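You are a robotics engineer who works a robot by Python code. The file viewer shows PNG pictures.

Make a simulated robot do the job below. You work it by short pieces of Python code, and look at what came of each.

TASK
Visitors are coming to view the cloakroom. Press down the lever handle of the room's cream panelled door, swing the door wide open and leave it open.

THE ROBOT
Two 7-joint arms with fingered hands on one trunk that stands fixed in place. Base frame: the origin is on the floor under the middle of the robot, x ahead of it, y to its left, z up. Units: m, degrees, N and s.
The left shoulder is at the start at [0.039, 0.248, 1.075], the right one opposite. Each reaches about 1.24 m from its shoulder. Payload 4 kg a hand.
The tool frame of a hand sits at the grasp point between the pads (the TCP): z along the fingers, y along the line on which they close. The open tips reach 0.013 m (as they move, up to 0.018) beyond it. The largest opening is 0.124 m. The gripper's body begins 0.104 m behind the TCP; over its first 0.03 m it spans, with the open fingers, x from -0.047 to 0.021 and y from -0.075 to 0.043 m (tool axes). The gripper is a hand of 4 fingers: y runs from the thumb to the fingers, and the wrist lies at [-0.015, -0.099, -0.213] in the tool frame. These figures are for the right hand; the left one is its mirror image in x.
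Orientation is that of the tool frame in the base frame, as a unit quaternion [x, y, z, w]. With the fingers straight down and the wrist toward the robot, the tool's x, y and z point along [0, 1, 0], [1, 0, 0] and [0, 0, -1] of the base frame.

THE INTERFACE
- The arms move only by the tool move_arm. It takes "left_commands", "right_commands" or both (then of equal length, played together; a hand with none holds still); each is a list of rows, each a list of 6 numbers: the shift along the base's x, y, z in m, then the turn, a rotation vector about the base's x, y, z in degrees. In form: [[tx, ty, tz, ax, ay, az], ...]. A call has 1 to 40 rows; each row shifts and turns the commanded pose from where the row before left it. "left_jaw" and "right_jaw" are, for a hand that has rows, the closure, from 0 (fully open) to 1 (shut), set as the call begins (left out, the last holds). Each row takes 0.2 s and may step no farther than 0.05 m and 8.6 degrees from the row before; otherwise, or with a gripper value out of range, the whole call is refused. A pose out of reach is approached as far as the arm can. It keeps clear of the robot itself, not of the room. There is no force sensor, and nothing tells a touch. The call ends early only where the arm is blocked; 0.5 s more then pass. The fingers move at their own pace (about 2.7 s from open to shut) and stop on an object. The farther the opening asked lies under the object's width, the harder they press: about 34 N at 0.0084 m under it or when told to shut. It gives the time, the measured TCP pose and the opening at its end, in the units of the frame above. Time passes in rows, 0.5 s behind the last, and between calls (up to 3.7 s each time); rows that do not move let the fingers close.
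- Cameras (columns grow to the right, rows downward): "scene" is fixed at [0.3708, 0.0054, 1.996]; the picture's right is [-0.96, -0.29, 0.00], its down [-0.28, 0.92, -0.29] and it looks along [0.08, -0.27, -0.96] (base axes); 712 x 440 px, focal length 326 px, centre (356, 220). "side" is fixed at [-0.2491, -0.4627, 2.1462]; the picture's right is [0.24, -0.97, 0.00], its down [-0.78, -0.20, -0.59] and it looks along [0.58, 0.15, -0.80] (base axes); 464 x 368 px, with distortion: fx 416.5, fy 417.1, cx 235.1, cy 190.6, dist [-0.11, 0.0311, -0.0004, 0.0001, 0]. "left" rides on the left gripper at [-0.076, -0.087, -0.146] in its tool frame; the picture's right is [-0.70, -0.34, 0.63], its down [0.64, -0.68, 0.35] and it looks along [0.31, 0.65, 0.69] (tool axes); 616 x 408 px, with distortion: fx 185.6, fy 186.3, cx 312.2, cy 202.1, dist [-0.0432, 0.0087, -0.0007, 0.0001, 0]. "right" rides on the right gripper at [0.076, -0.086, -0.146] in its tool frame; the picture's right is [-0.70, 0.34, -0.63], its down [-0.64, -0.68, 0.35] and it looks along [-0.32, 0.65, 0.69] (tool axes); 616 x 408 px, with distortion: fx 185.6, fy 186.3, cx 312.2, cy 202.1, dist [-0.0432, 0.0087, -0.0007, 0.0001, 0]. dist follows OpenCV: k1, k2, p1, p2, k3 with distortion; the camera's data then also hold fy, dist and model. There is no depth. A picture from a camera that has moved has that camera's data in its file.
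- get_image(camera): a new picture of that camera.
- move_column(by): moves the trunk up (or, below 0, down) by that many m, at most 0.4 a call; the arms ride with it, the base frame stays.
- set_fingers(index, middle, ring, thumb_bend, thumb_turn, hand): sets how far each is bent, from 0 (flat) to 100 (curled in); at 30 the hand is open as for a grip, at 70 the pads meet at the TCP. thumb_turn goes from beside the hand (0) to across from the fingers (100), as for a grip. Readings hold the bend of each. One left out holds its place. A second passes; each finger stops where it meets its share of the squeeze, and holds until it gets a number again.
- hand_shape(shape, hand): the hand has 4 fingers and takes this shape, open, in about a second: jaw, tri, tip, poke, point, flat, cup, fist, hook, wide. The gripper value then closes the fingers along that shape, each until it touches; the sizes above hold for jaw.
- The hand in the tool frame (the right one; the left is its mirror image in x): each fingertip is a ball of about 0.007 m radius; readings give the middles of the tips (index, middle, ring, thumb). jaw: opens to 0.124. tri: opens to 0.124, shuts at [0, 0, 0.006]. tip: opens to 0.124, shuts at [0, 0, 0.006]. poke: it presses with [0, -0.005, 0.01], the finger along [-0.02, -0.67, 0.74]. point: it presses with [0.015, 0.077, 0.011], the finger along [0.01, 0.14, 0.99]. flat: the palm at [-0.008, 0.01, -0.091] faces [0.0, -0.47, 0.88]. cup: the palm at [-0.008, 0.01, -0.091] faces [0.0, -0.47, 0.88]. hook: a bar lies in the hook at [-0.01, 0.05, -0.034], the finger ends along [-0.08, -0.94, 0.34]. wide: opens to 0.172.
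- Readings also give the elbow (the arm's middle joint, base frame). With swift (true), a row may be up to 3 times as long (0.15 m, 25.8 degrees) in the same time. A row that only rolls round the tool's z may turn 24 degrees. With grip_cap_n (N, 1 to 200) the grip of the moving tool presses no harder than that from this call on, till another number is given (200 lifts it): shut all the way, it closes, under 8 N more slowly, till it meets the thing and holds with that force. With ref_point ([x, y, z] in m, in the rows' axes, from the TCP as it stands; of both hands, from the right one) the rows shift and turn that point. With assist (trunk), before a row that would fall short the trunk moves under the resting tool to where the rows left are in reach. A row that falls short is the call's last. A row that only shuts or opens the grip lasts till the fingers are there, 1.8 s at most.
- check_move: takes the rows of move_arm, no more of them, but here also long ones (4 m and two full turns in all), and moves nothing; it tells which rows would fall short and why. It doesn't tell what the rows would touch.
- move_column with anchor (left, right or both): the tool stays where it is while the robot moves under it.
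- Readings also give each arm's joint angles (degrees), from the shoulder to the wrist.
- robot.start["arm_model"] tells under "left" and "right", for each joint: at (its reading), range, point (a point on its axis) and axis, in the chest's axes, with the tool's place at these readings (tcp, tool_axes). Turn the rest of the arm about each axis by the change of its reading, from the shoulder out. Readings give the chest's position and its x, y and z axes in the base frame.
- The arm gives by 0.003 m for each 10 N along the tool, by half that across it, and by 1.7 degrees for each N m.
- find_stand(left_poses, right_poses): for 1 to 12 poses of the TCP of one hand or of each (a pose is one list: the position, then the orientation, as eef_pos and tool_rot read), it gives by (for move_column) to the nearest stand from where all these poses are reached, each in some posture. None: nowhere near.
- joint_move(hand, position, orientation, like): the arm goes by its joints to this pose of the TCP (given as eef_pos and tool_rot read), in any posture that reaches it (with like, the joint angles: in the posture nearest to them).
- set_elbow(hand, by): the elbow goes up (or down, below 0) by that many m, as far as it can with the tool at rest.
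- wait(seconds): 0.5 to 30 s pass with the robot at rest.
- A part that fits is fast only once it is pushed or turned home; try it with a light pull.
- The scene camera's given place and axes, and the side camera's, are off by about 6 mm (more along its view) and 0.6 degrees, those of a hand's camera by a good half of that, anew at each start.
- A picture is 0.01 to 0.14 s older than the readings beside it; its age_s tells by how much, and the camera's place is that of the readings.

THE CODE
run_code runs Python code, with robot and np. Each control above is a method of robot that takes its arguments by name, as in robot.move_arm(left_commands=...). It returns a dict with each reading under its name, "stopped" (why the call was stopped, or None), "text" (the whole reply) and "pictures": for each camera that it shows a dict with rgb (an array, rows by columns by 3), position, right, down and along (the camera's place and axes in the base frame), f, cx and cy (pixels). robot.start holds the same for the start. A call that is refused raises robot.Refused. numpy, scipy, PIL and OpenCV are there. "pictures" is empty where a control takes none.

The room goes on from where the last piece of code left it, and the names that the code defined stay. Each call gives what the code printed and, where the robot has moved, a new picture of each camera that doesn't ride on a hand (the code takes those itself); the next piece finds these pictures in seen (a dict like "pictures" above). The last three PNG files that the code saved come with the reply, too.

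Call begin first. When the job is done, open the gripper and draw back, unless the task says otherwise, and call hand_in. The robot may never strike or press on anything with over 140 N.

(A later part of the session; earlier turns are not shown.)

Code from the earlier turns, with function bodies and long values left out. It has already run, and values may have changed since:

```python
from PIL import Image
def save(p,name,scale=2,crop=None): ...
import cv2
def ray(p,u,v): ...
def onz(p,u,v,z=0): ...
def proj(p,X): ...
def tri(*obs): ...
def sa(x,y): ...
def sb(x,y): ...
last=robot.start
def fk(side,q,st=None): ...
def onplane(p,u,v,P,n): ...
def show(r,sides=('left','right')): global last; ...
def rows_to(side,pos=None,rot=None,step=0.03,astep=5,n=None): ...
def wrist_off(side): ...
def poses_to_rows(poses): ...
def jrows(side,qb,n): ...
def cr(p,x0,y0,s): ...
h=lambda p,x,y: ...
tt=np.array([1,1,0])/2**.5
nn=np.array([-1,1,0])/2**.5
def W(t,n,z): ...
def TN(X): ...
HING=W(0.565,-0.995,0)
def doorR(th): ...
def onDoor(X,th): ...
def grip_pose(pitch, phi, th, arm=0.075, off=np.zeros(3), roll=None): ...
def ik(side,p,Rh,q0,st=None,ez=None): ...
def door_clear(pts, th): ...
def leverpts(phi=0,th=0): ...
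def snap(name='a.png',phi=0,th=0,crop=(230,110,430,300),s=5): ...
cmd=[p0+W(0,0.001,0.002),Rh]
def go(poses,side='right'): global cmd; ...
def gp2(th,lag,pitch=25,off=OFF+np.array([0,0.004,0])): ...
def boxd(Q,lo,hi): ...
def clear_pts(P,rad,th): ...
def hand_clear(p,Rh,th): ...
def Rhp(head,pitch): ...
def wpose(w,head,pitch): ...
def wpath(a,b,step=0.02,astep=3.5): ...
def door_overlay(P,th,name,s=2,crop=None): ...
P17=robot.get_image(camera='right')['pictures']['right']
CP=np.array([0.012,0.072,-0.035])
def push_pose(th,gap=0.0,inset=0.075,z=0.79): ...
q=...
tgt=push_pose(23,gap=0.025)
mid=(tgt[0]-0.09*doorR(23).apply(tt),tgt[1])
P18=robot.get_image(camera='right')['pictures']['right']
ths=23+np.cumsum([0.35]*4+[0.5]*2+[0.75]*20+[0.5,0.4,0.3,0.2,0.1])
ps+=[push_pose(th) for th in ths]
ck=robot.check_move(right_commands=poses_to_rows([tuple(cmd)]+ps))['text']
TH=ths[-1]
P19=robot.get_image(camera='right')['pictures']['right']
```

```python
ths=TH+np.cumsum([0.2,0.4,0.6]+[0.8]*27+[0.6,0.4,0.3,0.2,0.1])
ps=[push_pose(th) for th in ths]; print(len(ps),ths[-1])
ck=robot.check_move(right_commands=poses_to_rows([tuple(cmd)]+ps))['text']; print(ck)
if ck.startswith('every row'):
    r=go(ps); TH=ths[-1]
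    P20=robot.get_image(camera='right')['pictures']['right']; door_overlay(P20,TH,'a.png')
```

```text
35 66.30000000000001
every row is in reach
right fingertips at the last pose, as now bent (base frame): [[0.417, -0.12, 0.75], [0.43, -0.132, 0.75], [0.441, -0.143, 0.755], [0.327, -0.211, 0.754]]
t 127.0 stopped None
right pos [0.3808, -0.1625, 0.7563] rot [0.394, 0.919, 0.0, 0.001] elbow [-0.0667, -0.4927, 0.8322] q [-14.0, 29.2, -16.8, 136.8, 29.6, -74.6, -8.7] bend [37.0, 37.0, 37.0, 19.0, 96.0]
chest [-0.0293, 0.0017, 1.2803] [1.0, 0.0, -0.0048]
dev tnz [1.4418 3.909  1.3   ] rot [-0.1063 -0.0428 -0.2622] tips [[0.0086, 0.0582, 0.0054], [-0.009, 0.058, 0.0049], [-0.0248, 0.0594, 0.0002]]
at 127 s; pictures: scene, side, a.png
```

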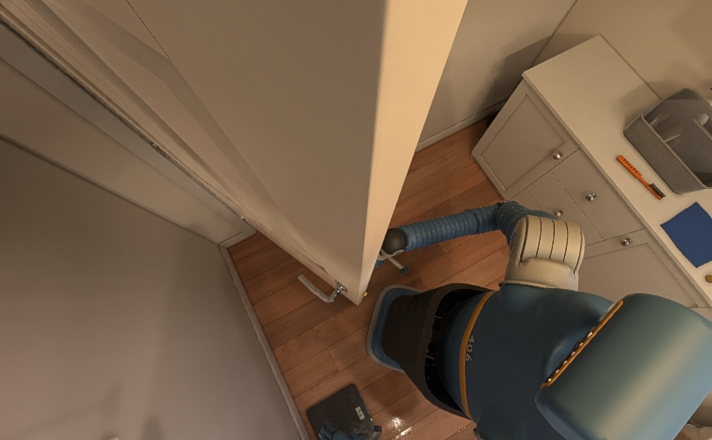

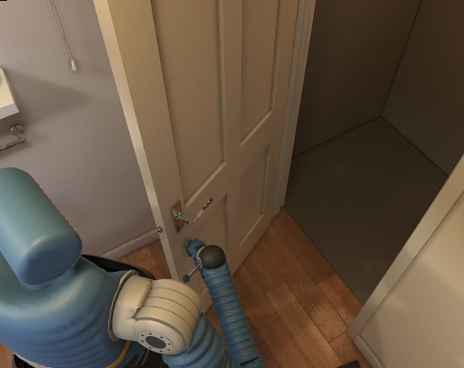

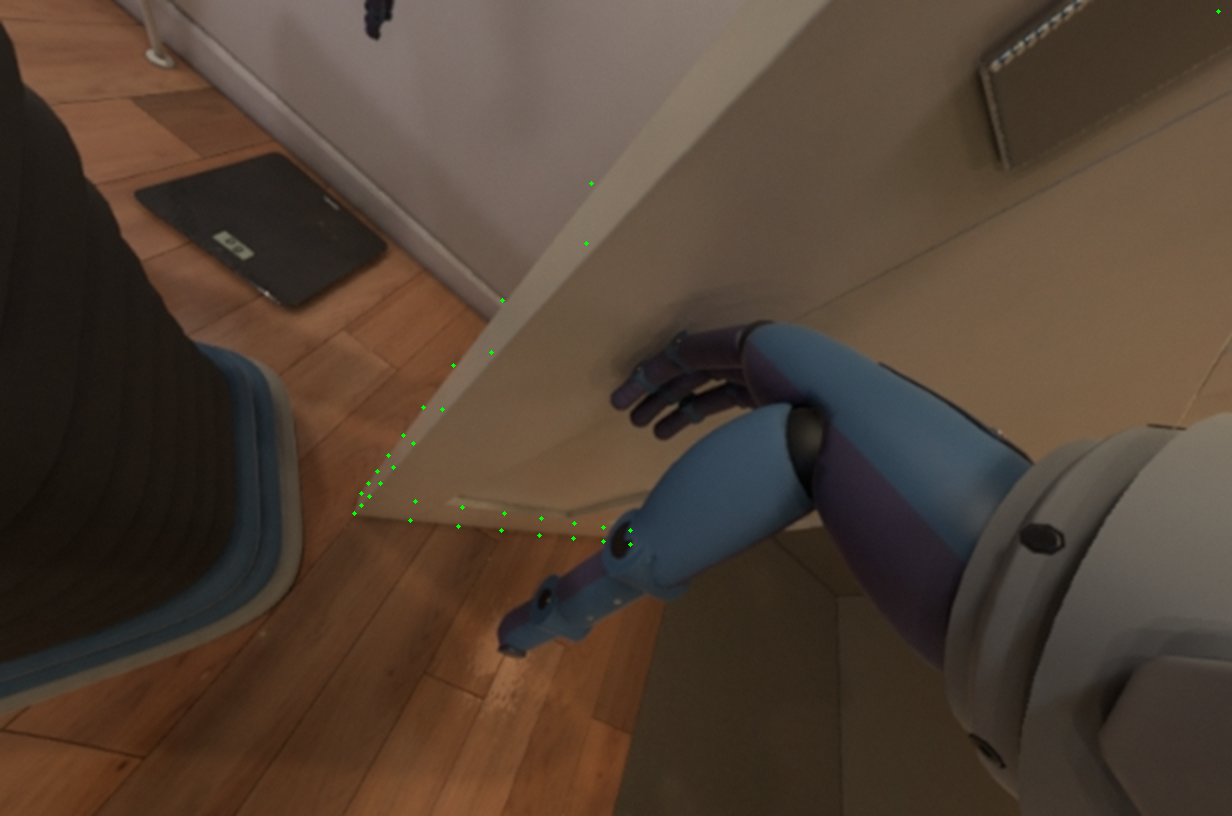

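```python
ths=TH+np.cumsum([0.2,0.4,0.6]+[0.7]*19+[0.5,0.4,0.2,0.1])
ps=[push_pose(th) for th in ths]; print(len(ps),ths[-1])
ck=robot.check_move(right_commands=poses_to_rows([tuple(cmd)]+ps))['text']; print(ck)
print(robot.check_move(right_commands=poses_to_rows([tuple(cmd)]+ps+[push_pose(th) for th in (84,86,88,90,92)]))['text'])
if ck.startswith('every row'):
    r=go(ps); TH=ths[-1]
    P21=robot.get_image(camera='right')['pictures']['right']; door_overlay(P21,TH,'a.png')
```

```text
26 82.0
every row is in reach
right fingertips at the last pose, as now bent (base frame): [[0.494, 0.057, 0.75], [0.504, 0.043, 0.75], [0.514, 0.03, 0.755], [0.393, -0.021, 0.754]]
every row is in reach
right fingertips at the last pose, as now bent (base frame): [[0.567, 0.156, 0.75], [0.576, 0.141, 0.75], [0.585, 0.128, 0.755], [0.46, 0.085, 0.754]]
t 133.5 stopped None
right pos [0.4519, 0.0165, 0.7561] rot [0.456, 0.89, -0.001, -0.001] elbow [0.0506, -0.3423, 0.7718] q [1.3, 13.0, -35.3, 126.2, 9.1, -82.2, 5.7] bend [37.0, 37.0, 37.0, 19.0, 96.0]
chest [-0.0288, 0.0028, 1.2807] [1.0, 0.0, -0.0052]
dev tnz [-0.714   1.3144  1.1   ] rot [ 0.0736  0.1444 -0.2575] tips [[0.0086, 0.0582, 0.0054], [-0.01, 0.0591, 0.0055], [-0.0248, 0.0594, 0.0002]]
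at 134 s; pictures: scene, side, a.png
```

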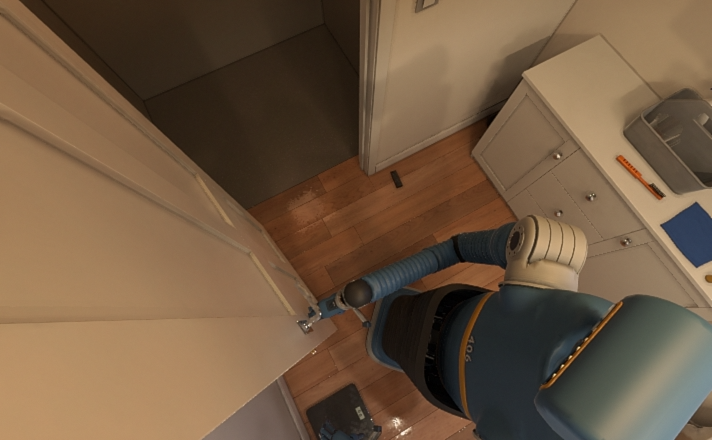

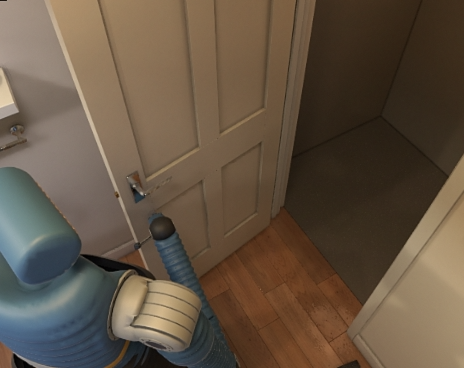

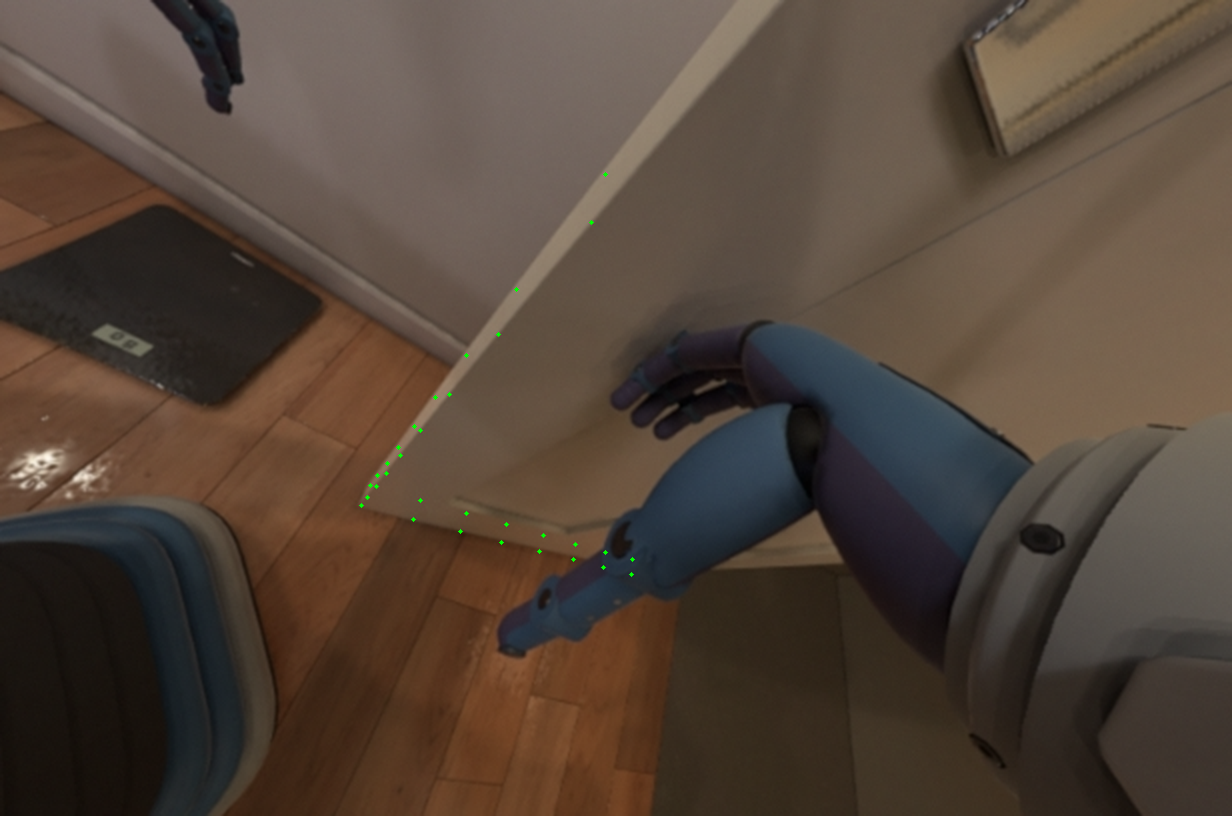

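```python
for k in range(4):
    ths=TH+np.cumsum([0.3,0.45,0.45,0.45,0.4,0.2])
    r=go([push_pose(th) for th in ths]); TH=ths[-1]
    dn=(np.array(r['right_eef_pos'])-cmd[0])@doorR(TH).apply(nn)
    print('TH',TH,'lag along push mm',dn*1000)
    if r['stopped'] or dn<-0.003 or max(r['right_bend'][:3])>40: break
P22=robot.get_image(camera='right')['pictures']['right']; door_overlay(P22,TH,'a.png')
L4=robot.get_image(camera='left')['pictures']['left']; door_overlay(L4,TH,'b.png')
```

```text
t 135.0 stopped None
right pos [0.4655, 0.0398, 0.7553] rot [0.465, 0.886, -0.003, -0.001] elbow [0.08, -0.3398, 0.7742] q [5.0, 12.9, -39.0, 123.7, 7.8, -82.2, 10.2] bend [37.0, 37.0, 37.0, 19.0, 96.0]
chest [-0.0286, 0.0032, 1.2804] [1.0, 0.0, -0.0055]
dev tnz [-1.6956  0.9844  0.3   ] rot [ 0.0063  0.3621 -0.2587] tips [[0.0086, 0.0582, 0.0054], [-0.0088, 0.0577, 0.0052], [-0.0248, 0.0594, 0.0002]]
TH 84.25 lag along push mm -1.58848480333962
t 136.6 stopped None
right pos [0.4808, 0.064, 0.7542] rot [0.474, 0.88, -0.004, 0.0] elbow [0.1154, -0.3356, 0.7802] q [8.9, 12.5, -42.6, 120.7, 7.0, -82.0, 14.7] bend [37.0, 37.0, 37.0, 19.0, 96.0]
chest [-0.0283, 0.0032, 1.2806] [1.0, 0.0, -0.0056]
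dev tnz [-1.072   1.1562 -0.8   ] rot [-0.1331  0.4388 -0.367 ] tips [[0.0086, 0.0582, 0.0054], [-0.0088, 0.0577, 0.0052], [-0.0248, 0.0594, 0.0002]]
TH 86.5 lag along push mm -0.9994479782793628
t 138.1 stopped None
right pos [0.4972, 0.0872, 0.7556] rot [0.482, 0.876, -0.004, 0.001] elbow [0.1468, -0.3308, 0.7865] q [12.9, 12.0, -46.0, 117.8, 6.8, -82.2, 19.0] bend [37.0, 37.0, 37.0, 19.0, 96.0]
chest [-0.0276, 0.0036, 1.2815] [1.0, 0.0, -0.0057]
dev tnz [-0.5689  0.9185  0.6   ] rot [-0.2388  0.4078 -0.2667] tips [[0.0086, 0.0582, 0.0054], [-0.0088, 0.0577, 0.0052], [-0.0248, 0.0594, 0.0002]]
TH 88.75 lag along push mm -0.5487134270202975
t 140.0 stopped None
right pos [0.5148, 0.111, 0.7549] rot [0.486, 0.874, -0.005, 0.0] elbow [0.1832, -0.323, 0.7954] q [17.0, 11.6, -49.2, 114.5, 7.3, -81.7, 22.8] bend [37.0, 37.0, 37.0, 19.0, 96.0]
chest [-0.0275, 0.0036, 1.2814] [1.0, 0.0, -0.0058]
dev tnz [ 1.1003  1.9737 -0.1   ] rot [-0.1579  0.5507 -0.1537] tips [[0.0086, 0.0582, 0.0054], [-0.0093, 0.0592, 0.0045], [-0.0248, 0.0594, 0.0002]]
TH 91.0 lag along push mm 1.0656837094753102
at 140 s; pictures: scene, side, a.png, b.png
```

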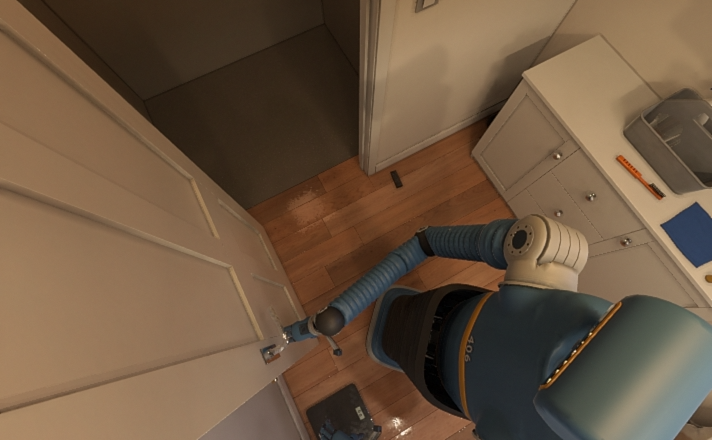

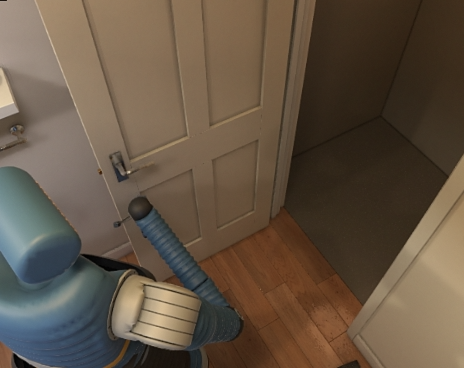

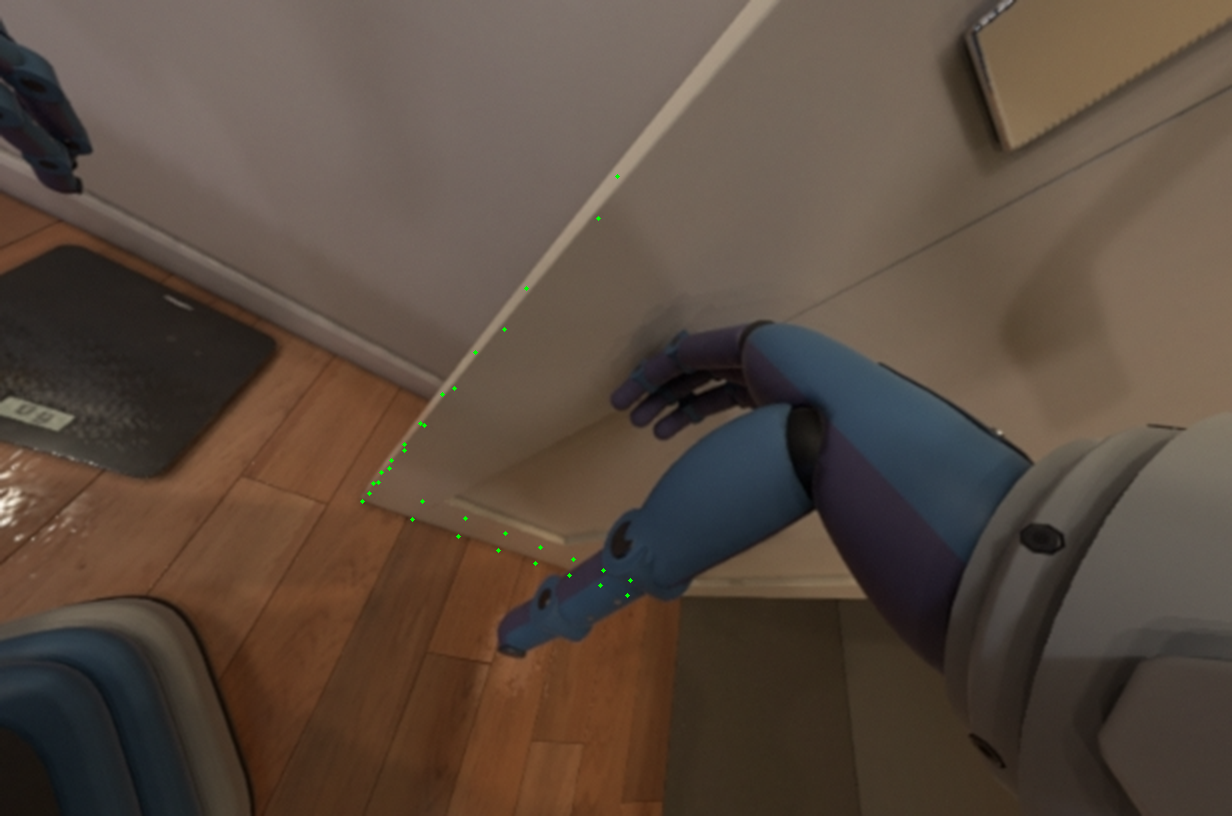

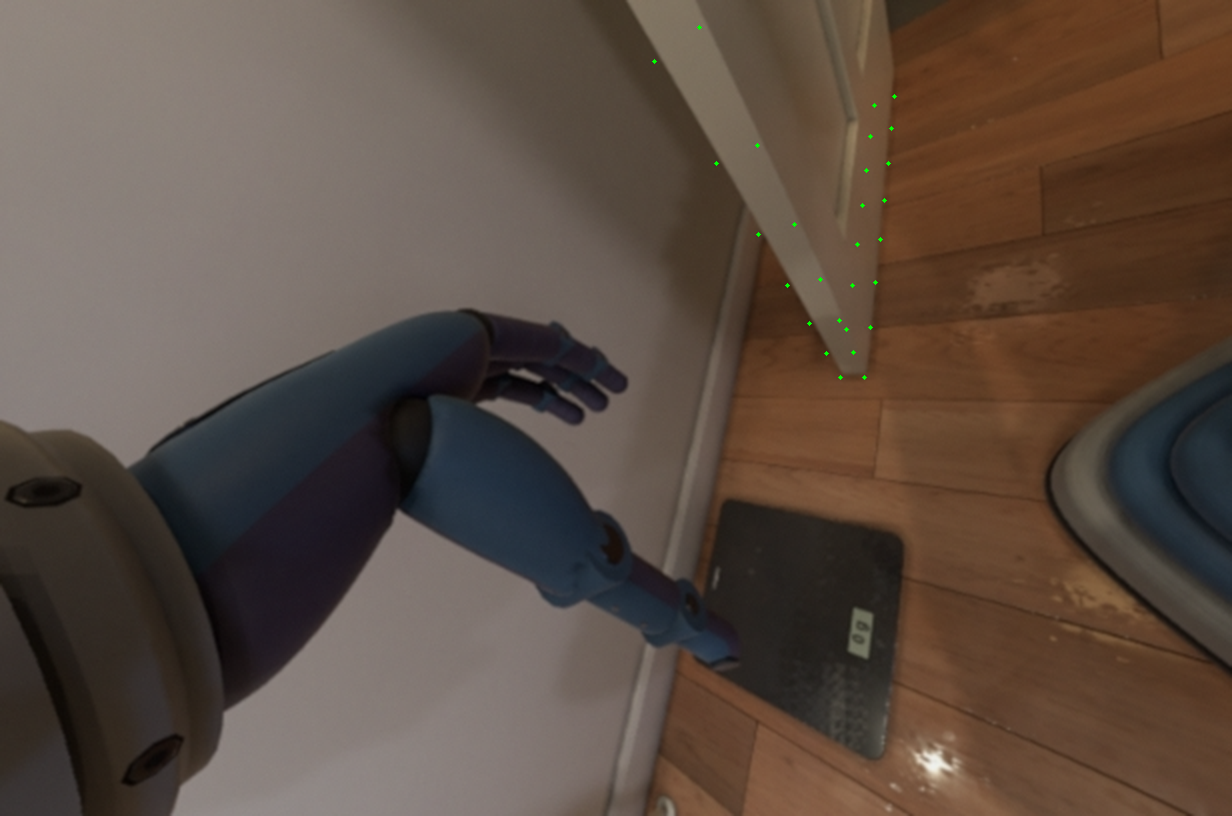

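```python
A=robot.get_image(camera='side')['pictures']['side']
ps=[push_pose(th) for th in np.linspace(TH-1,58,22)]
ck=robot.check_move(right_commands=poses_to_rows([tuple(cmd)]+ps))['text']; print(ck)
if ck.startswith('every row'): r=go(ps)
r=robot.hand_shape(shape='jaw',hand='right')
r=robot.wait(seconds=12); show(r)
B=robot.get_image(camera='side')['pictures']['side']
d=np.abs(np.array(A['rgb']).astype(int)-np.array(B['rgb']).astype(int)).sum(2)
Image.fromarray(np.clip(d*2,0,255).astype(np.uint8)).resize((928,736)).save('a.png')
L5=robot.get_image(camera='left')['pictures']['left']; door_overlay(L5,TH,'b.png')
door_overlay(B,TH,'c.png')
```

```text
every row is in reach
right fingertips at the last pose, as now bent (base frame): [[0.397, -0.221, 0.75], [0.41, -0.231, 0.75], [0.422, -0.242, 0.755], [0.314, -0.318, 0.754]]
t 145.4 stopped None
right pos [0.3628, -0.2697, 0.7542] rot [0.363, 0.932, -0.001, 0.002] elbow [0.0093, -0.7192, 1.0621] q [-8.1, 67.1, -31.1, 136.2, 39.5, -45.7, 9.4] bend [37.0, 37.0, 37.0, 19.0, 96.0]
chest [-0.0276, -0.0004, 1.2812] [1.0, 0.0, -0.0049]
dev tnz [-2.4647  1.5619 -0.8   ] rot [-0.2559  0.0115 -0.5603] tips [[0.0086, 0.0582, 0.0054], [-0.0084, 0.0579, 0.0046], [-0.0248, 0.0594, 0.0002]]
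t 158.3 stopped None
left pos [0.2903, 0.4205, 0.5781] rot [0.707, 0.707, 0.002, 0.001] elbow [-0.1763, 0.655, 1.0157] q [-41.0, 52.2, -10.2, 121.5, -1.9, -38.5, 54.3] bend [30.0, 30.0, 30.0, 30.0, 98.0]
right pos [0.3628, -0.2697, 0.7542] rot [0.363, 0.932, -0.001, 0.002] elbow [0.0093, -0.7192, 1.0621] q [-8.1, 67.1, -31.1, 136.2, 39.5, -45.7, 9.4] bend [30.0, 30.0, 30.0, 30.0, 98.0]
chest [-0.0277, -0.0004, 1.2812] [1.0, 0.0, -0.0049]
at 158 s; pictures: scene, side, a.png, b.png, c.png
```

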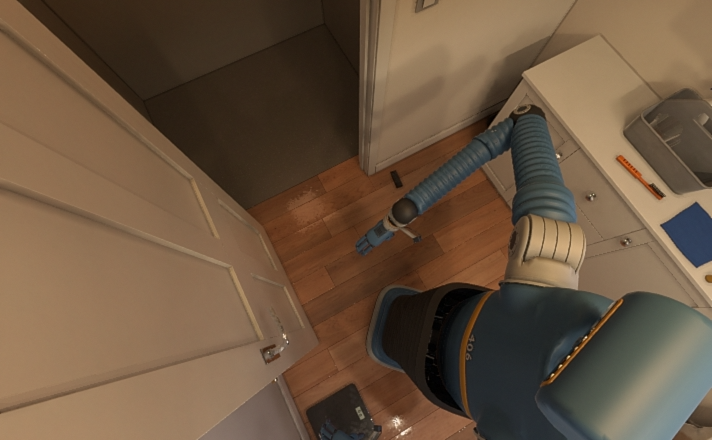

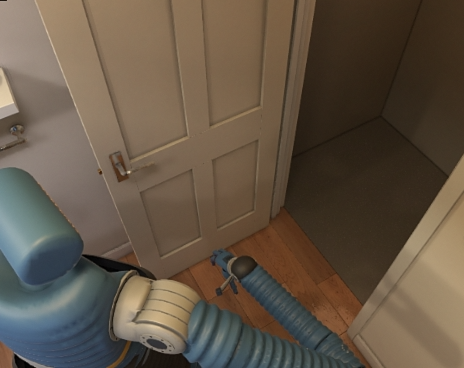

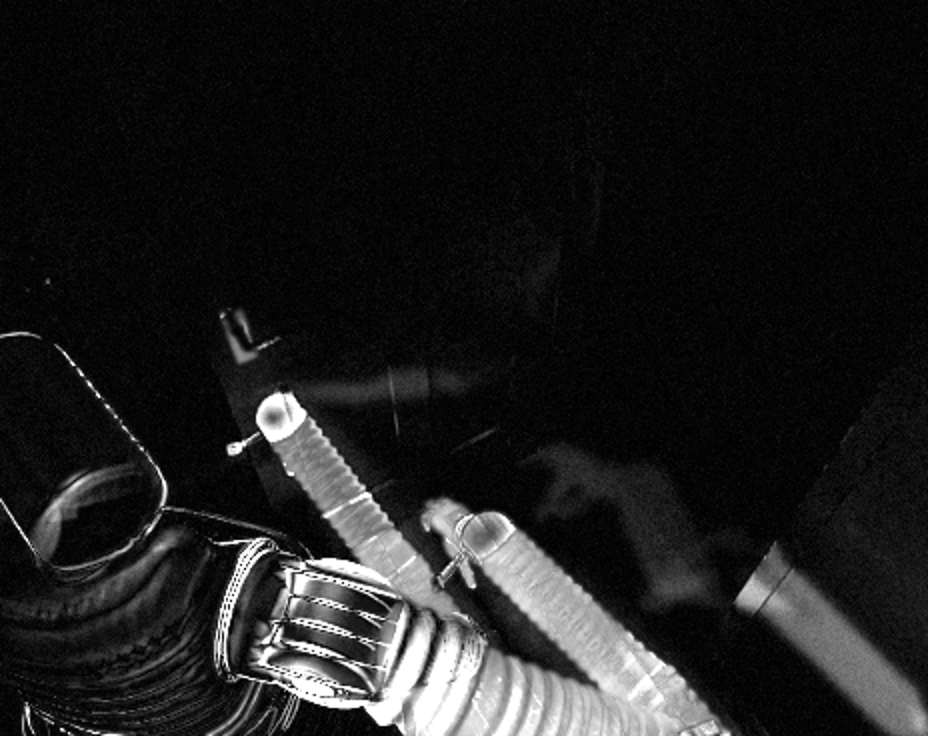

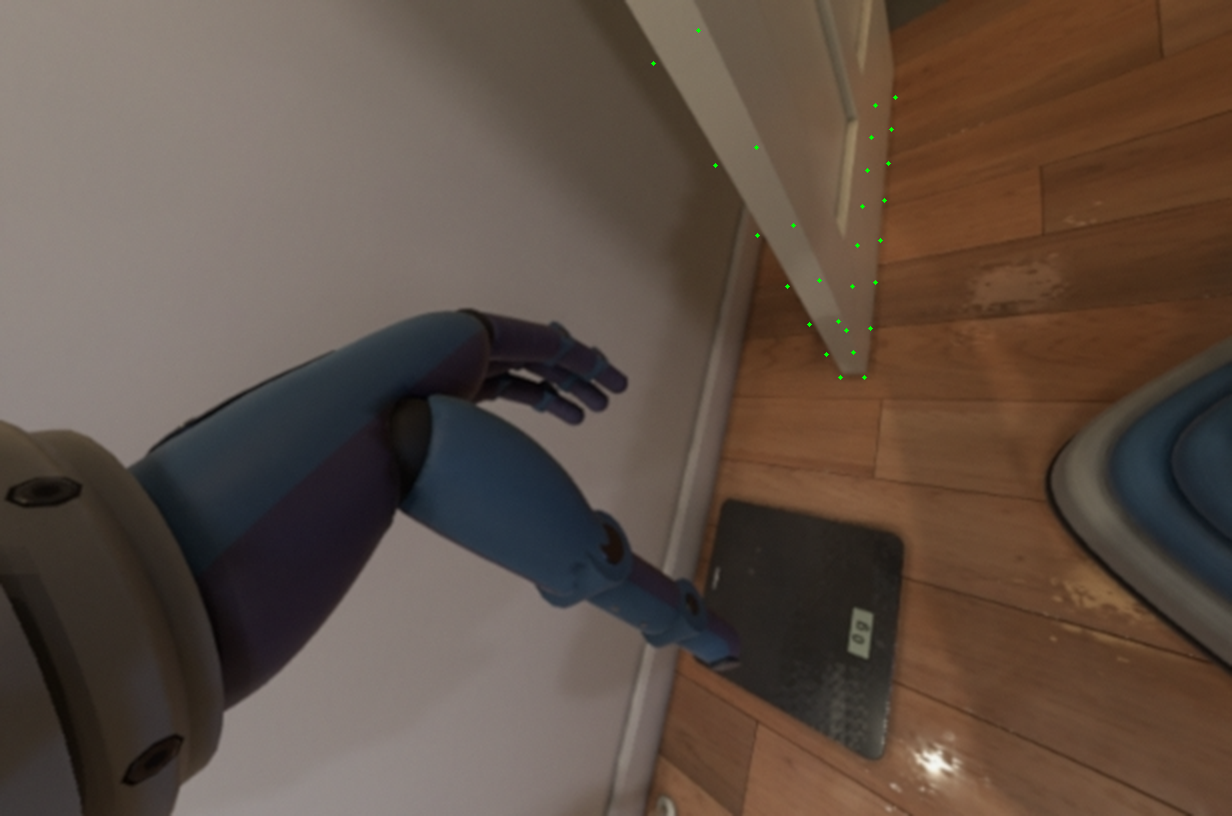

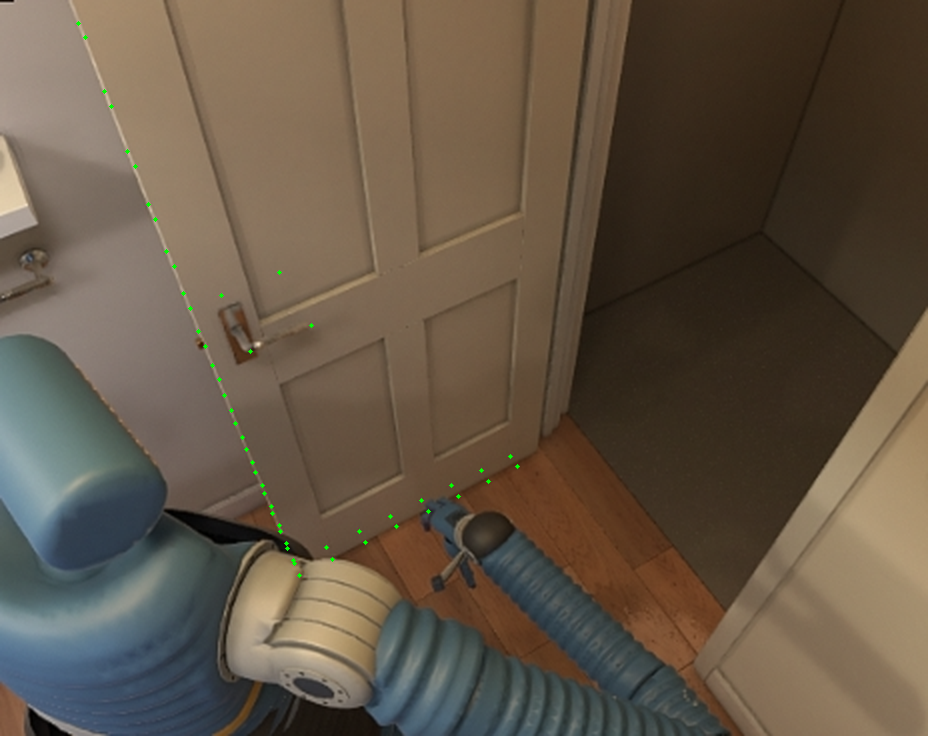

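Request:
hand_in()

```text
Handed in.
```

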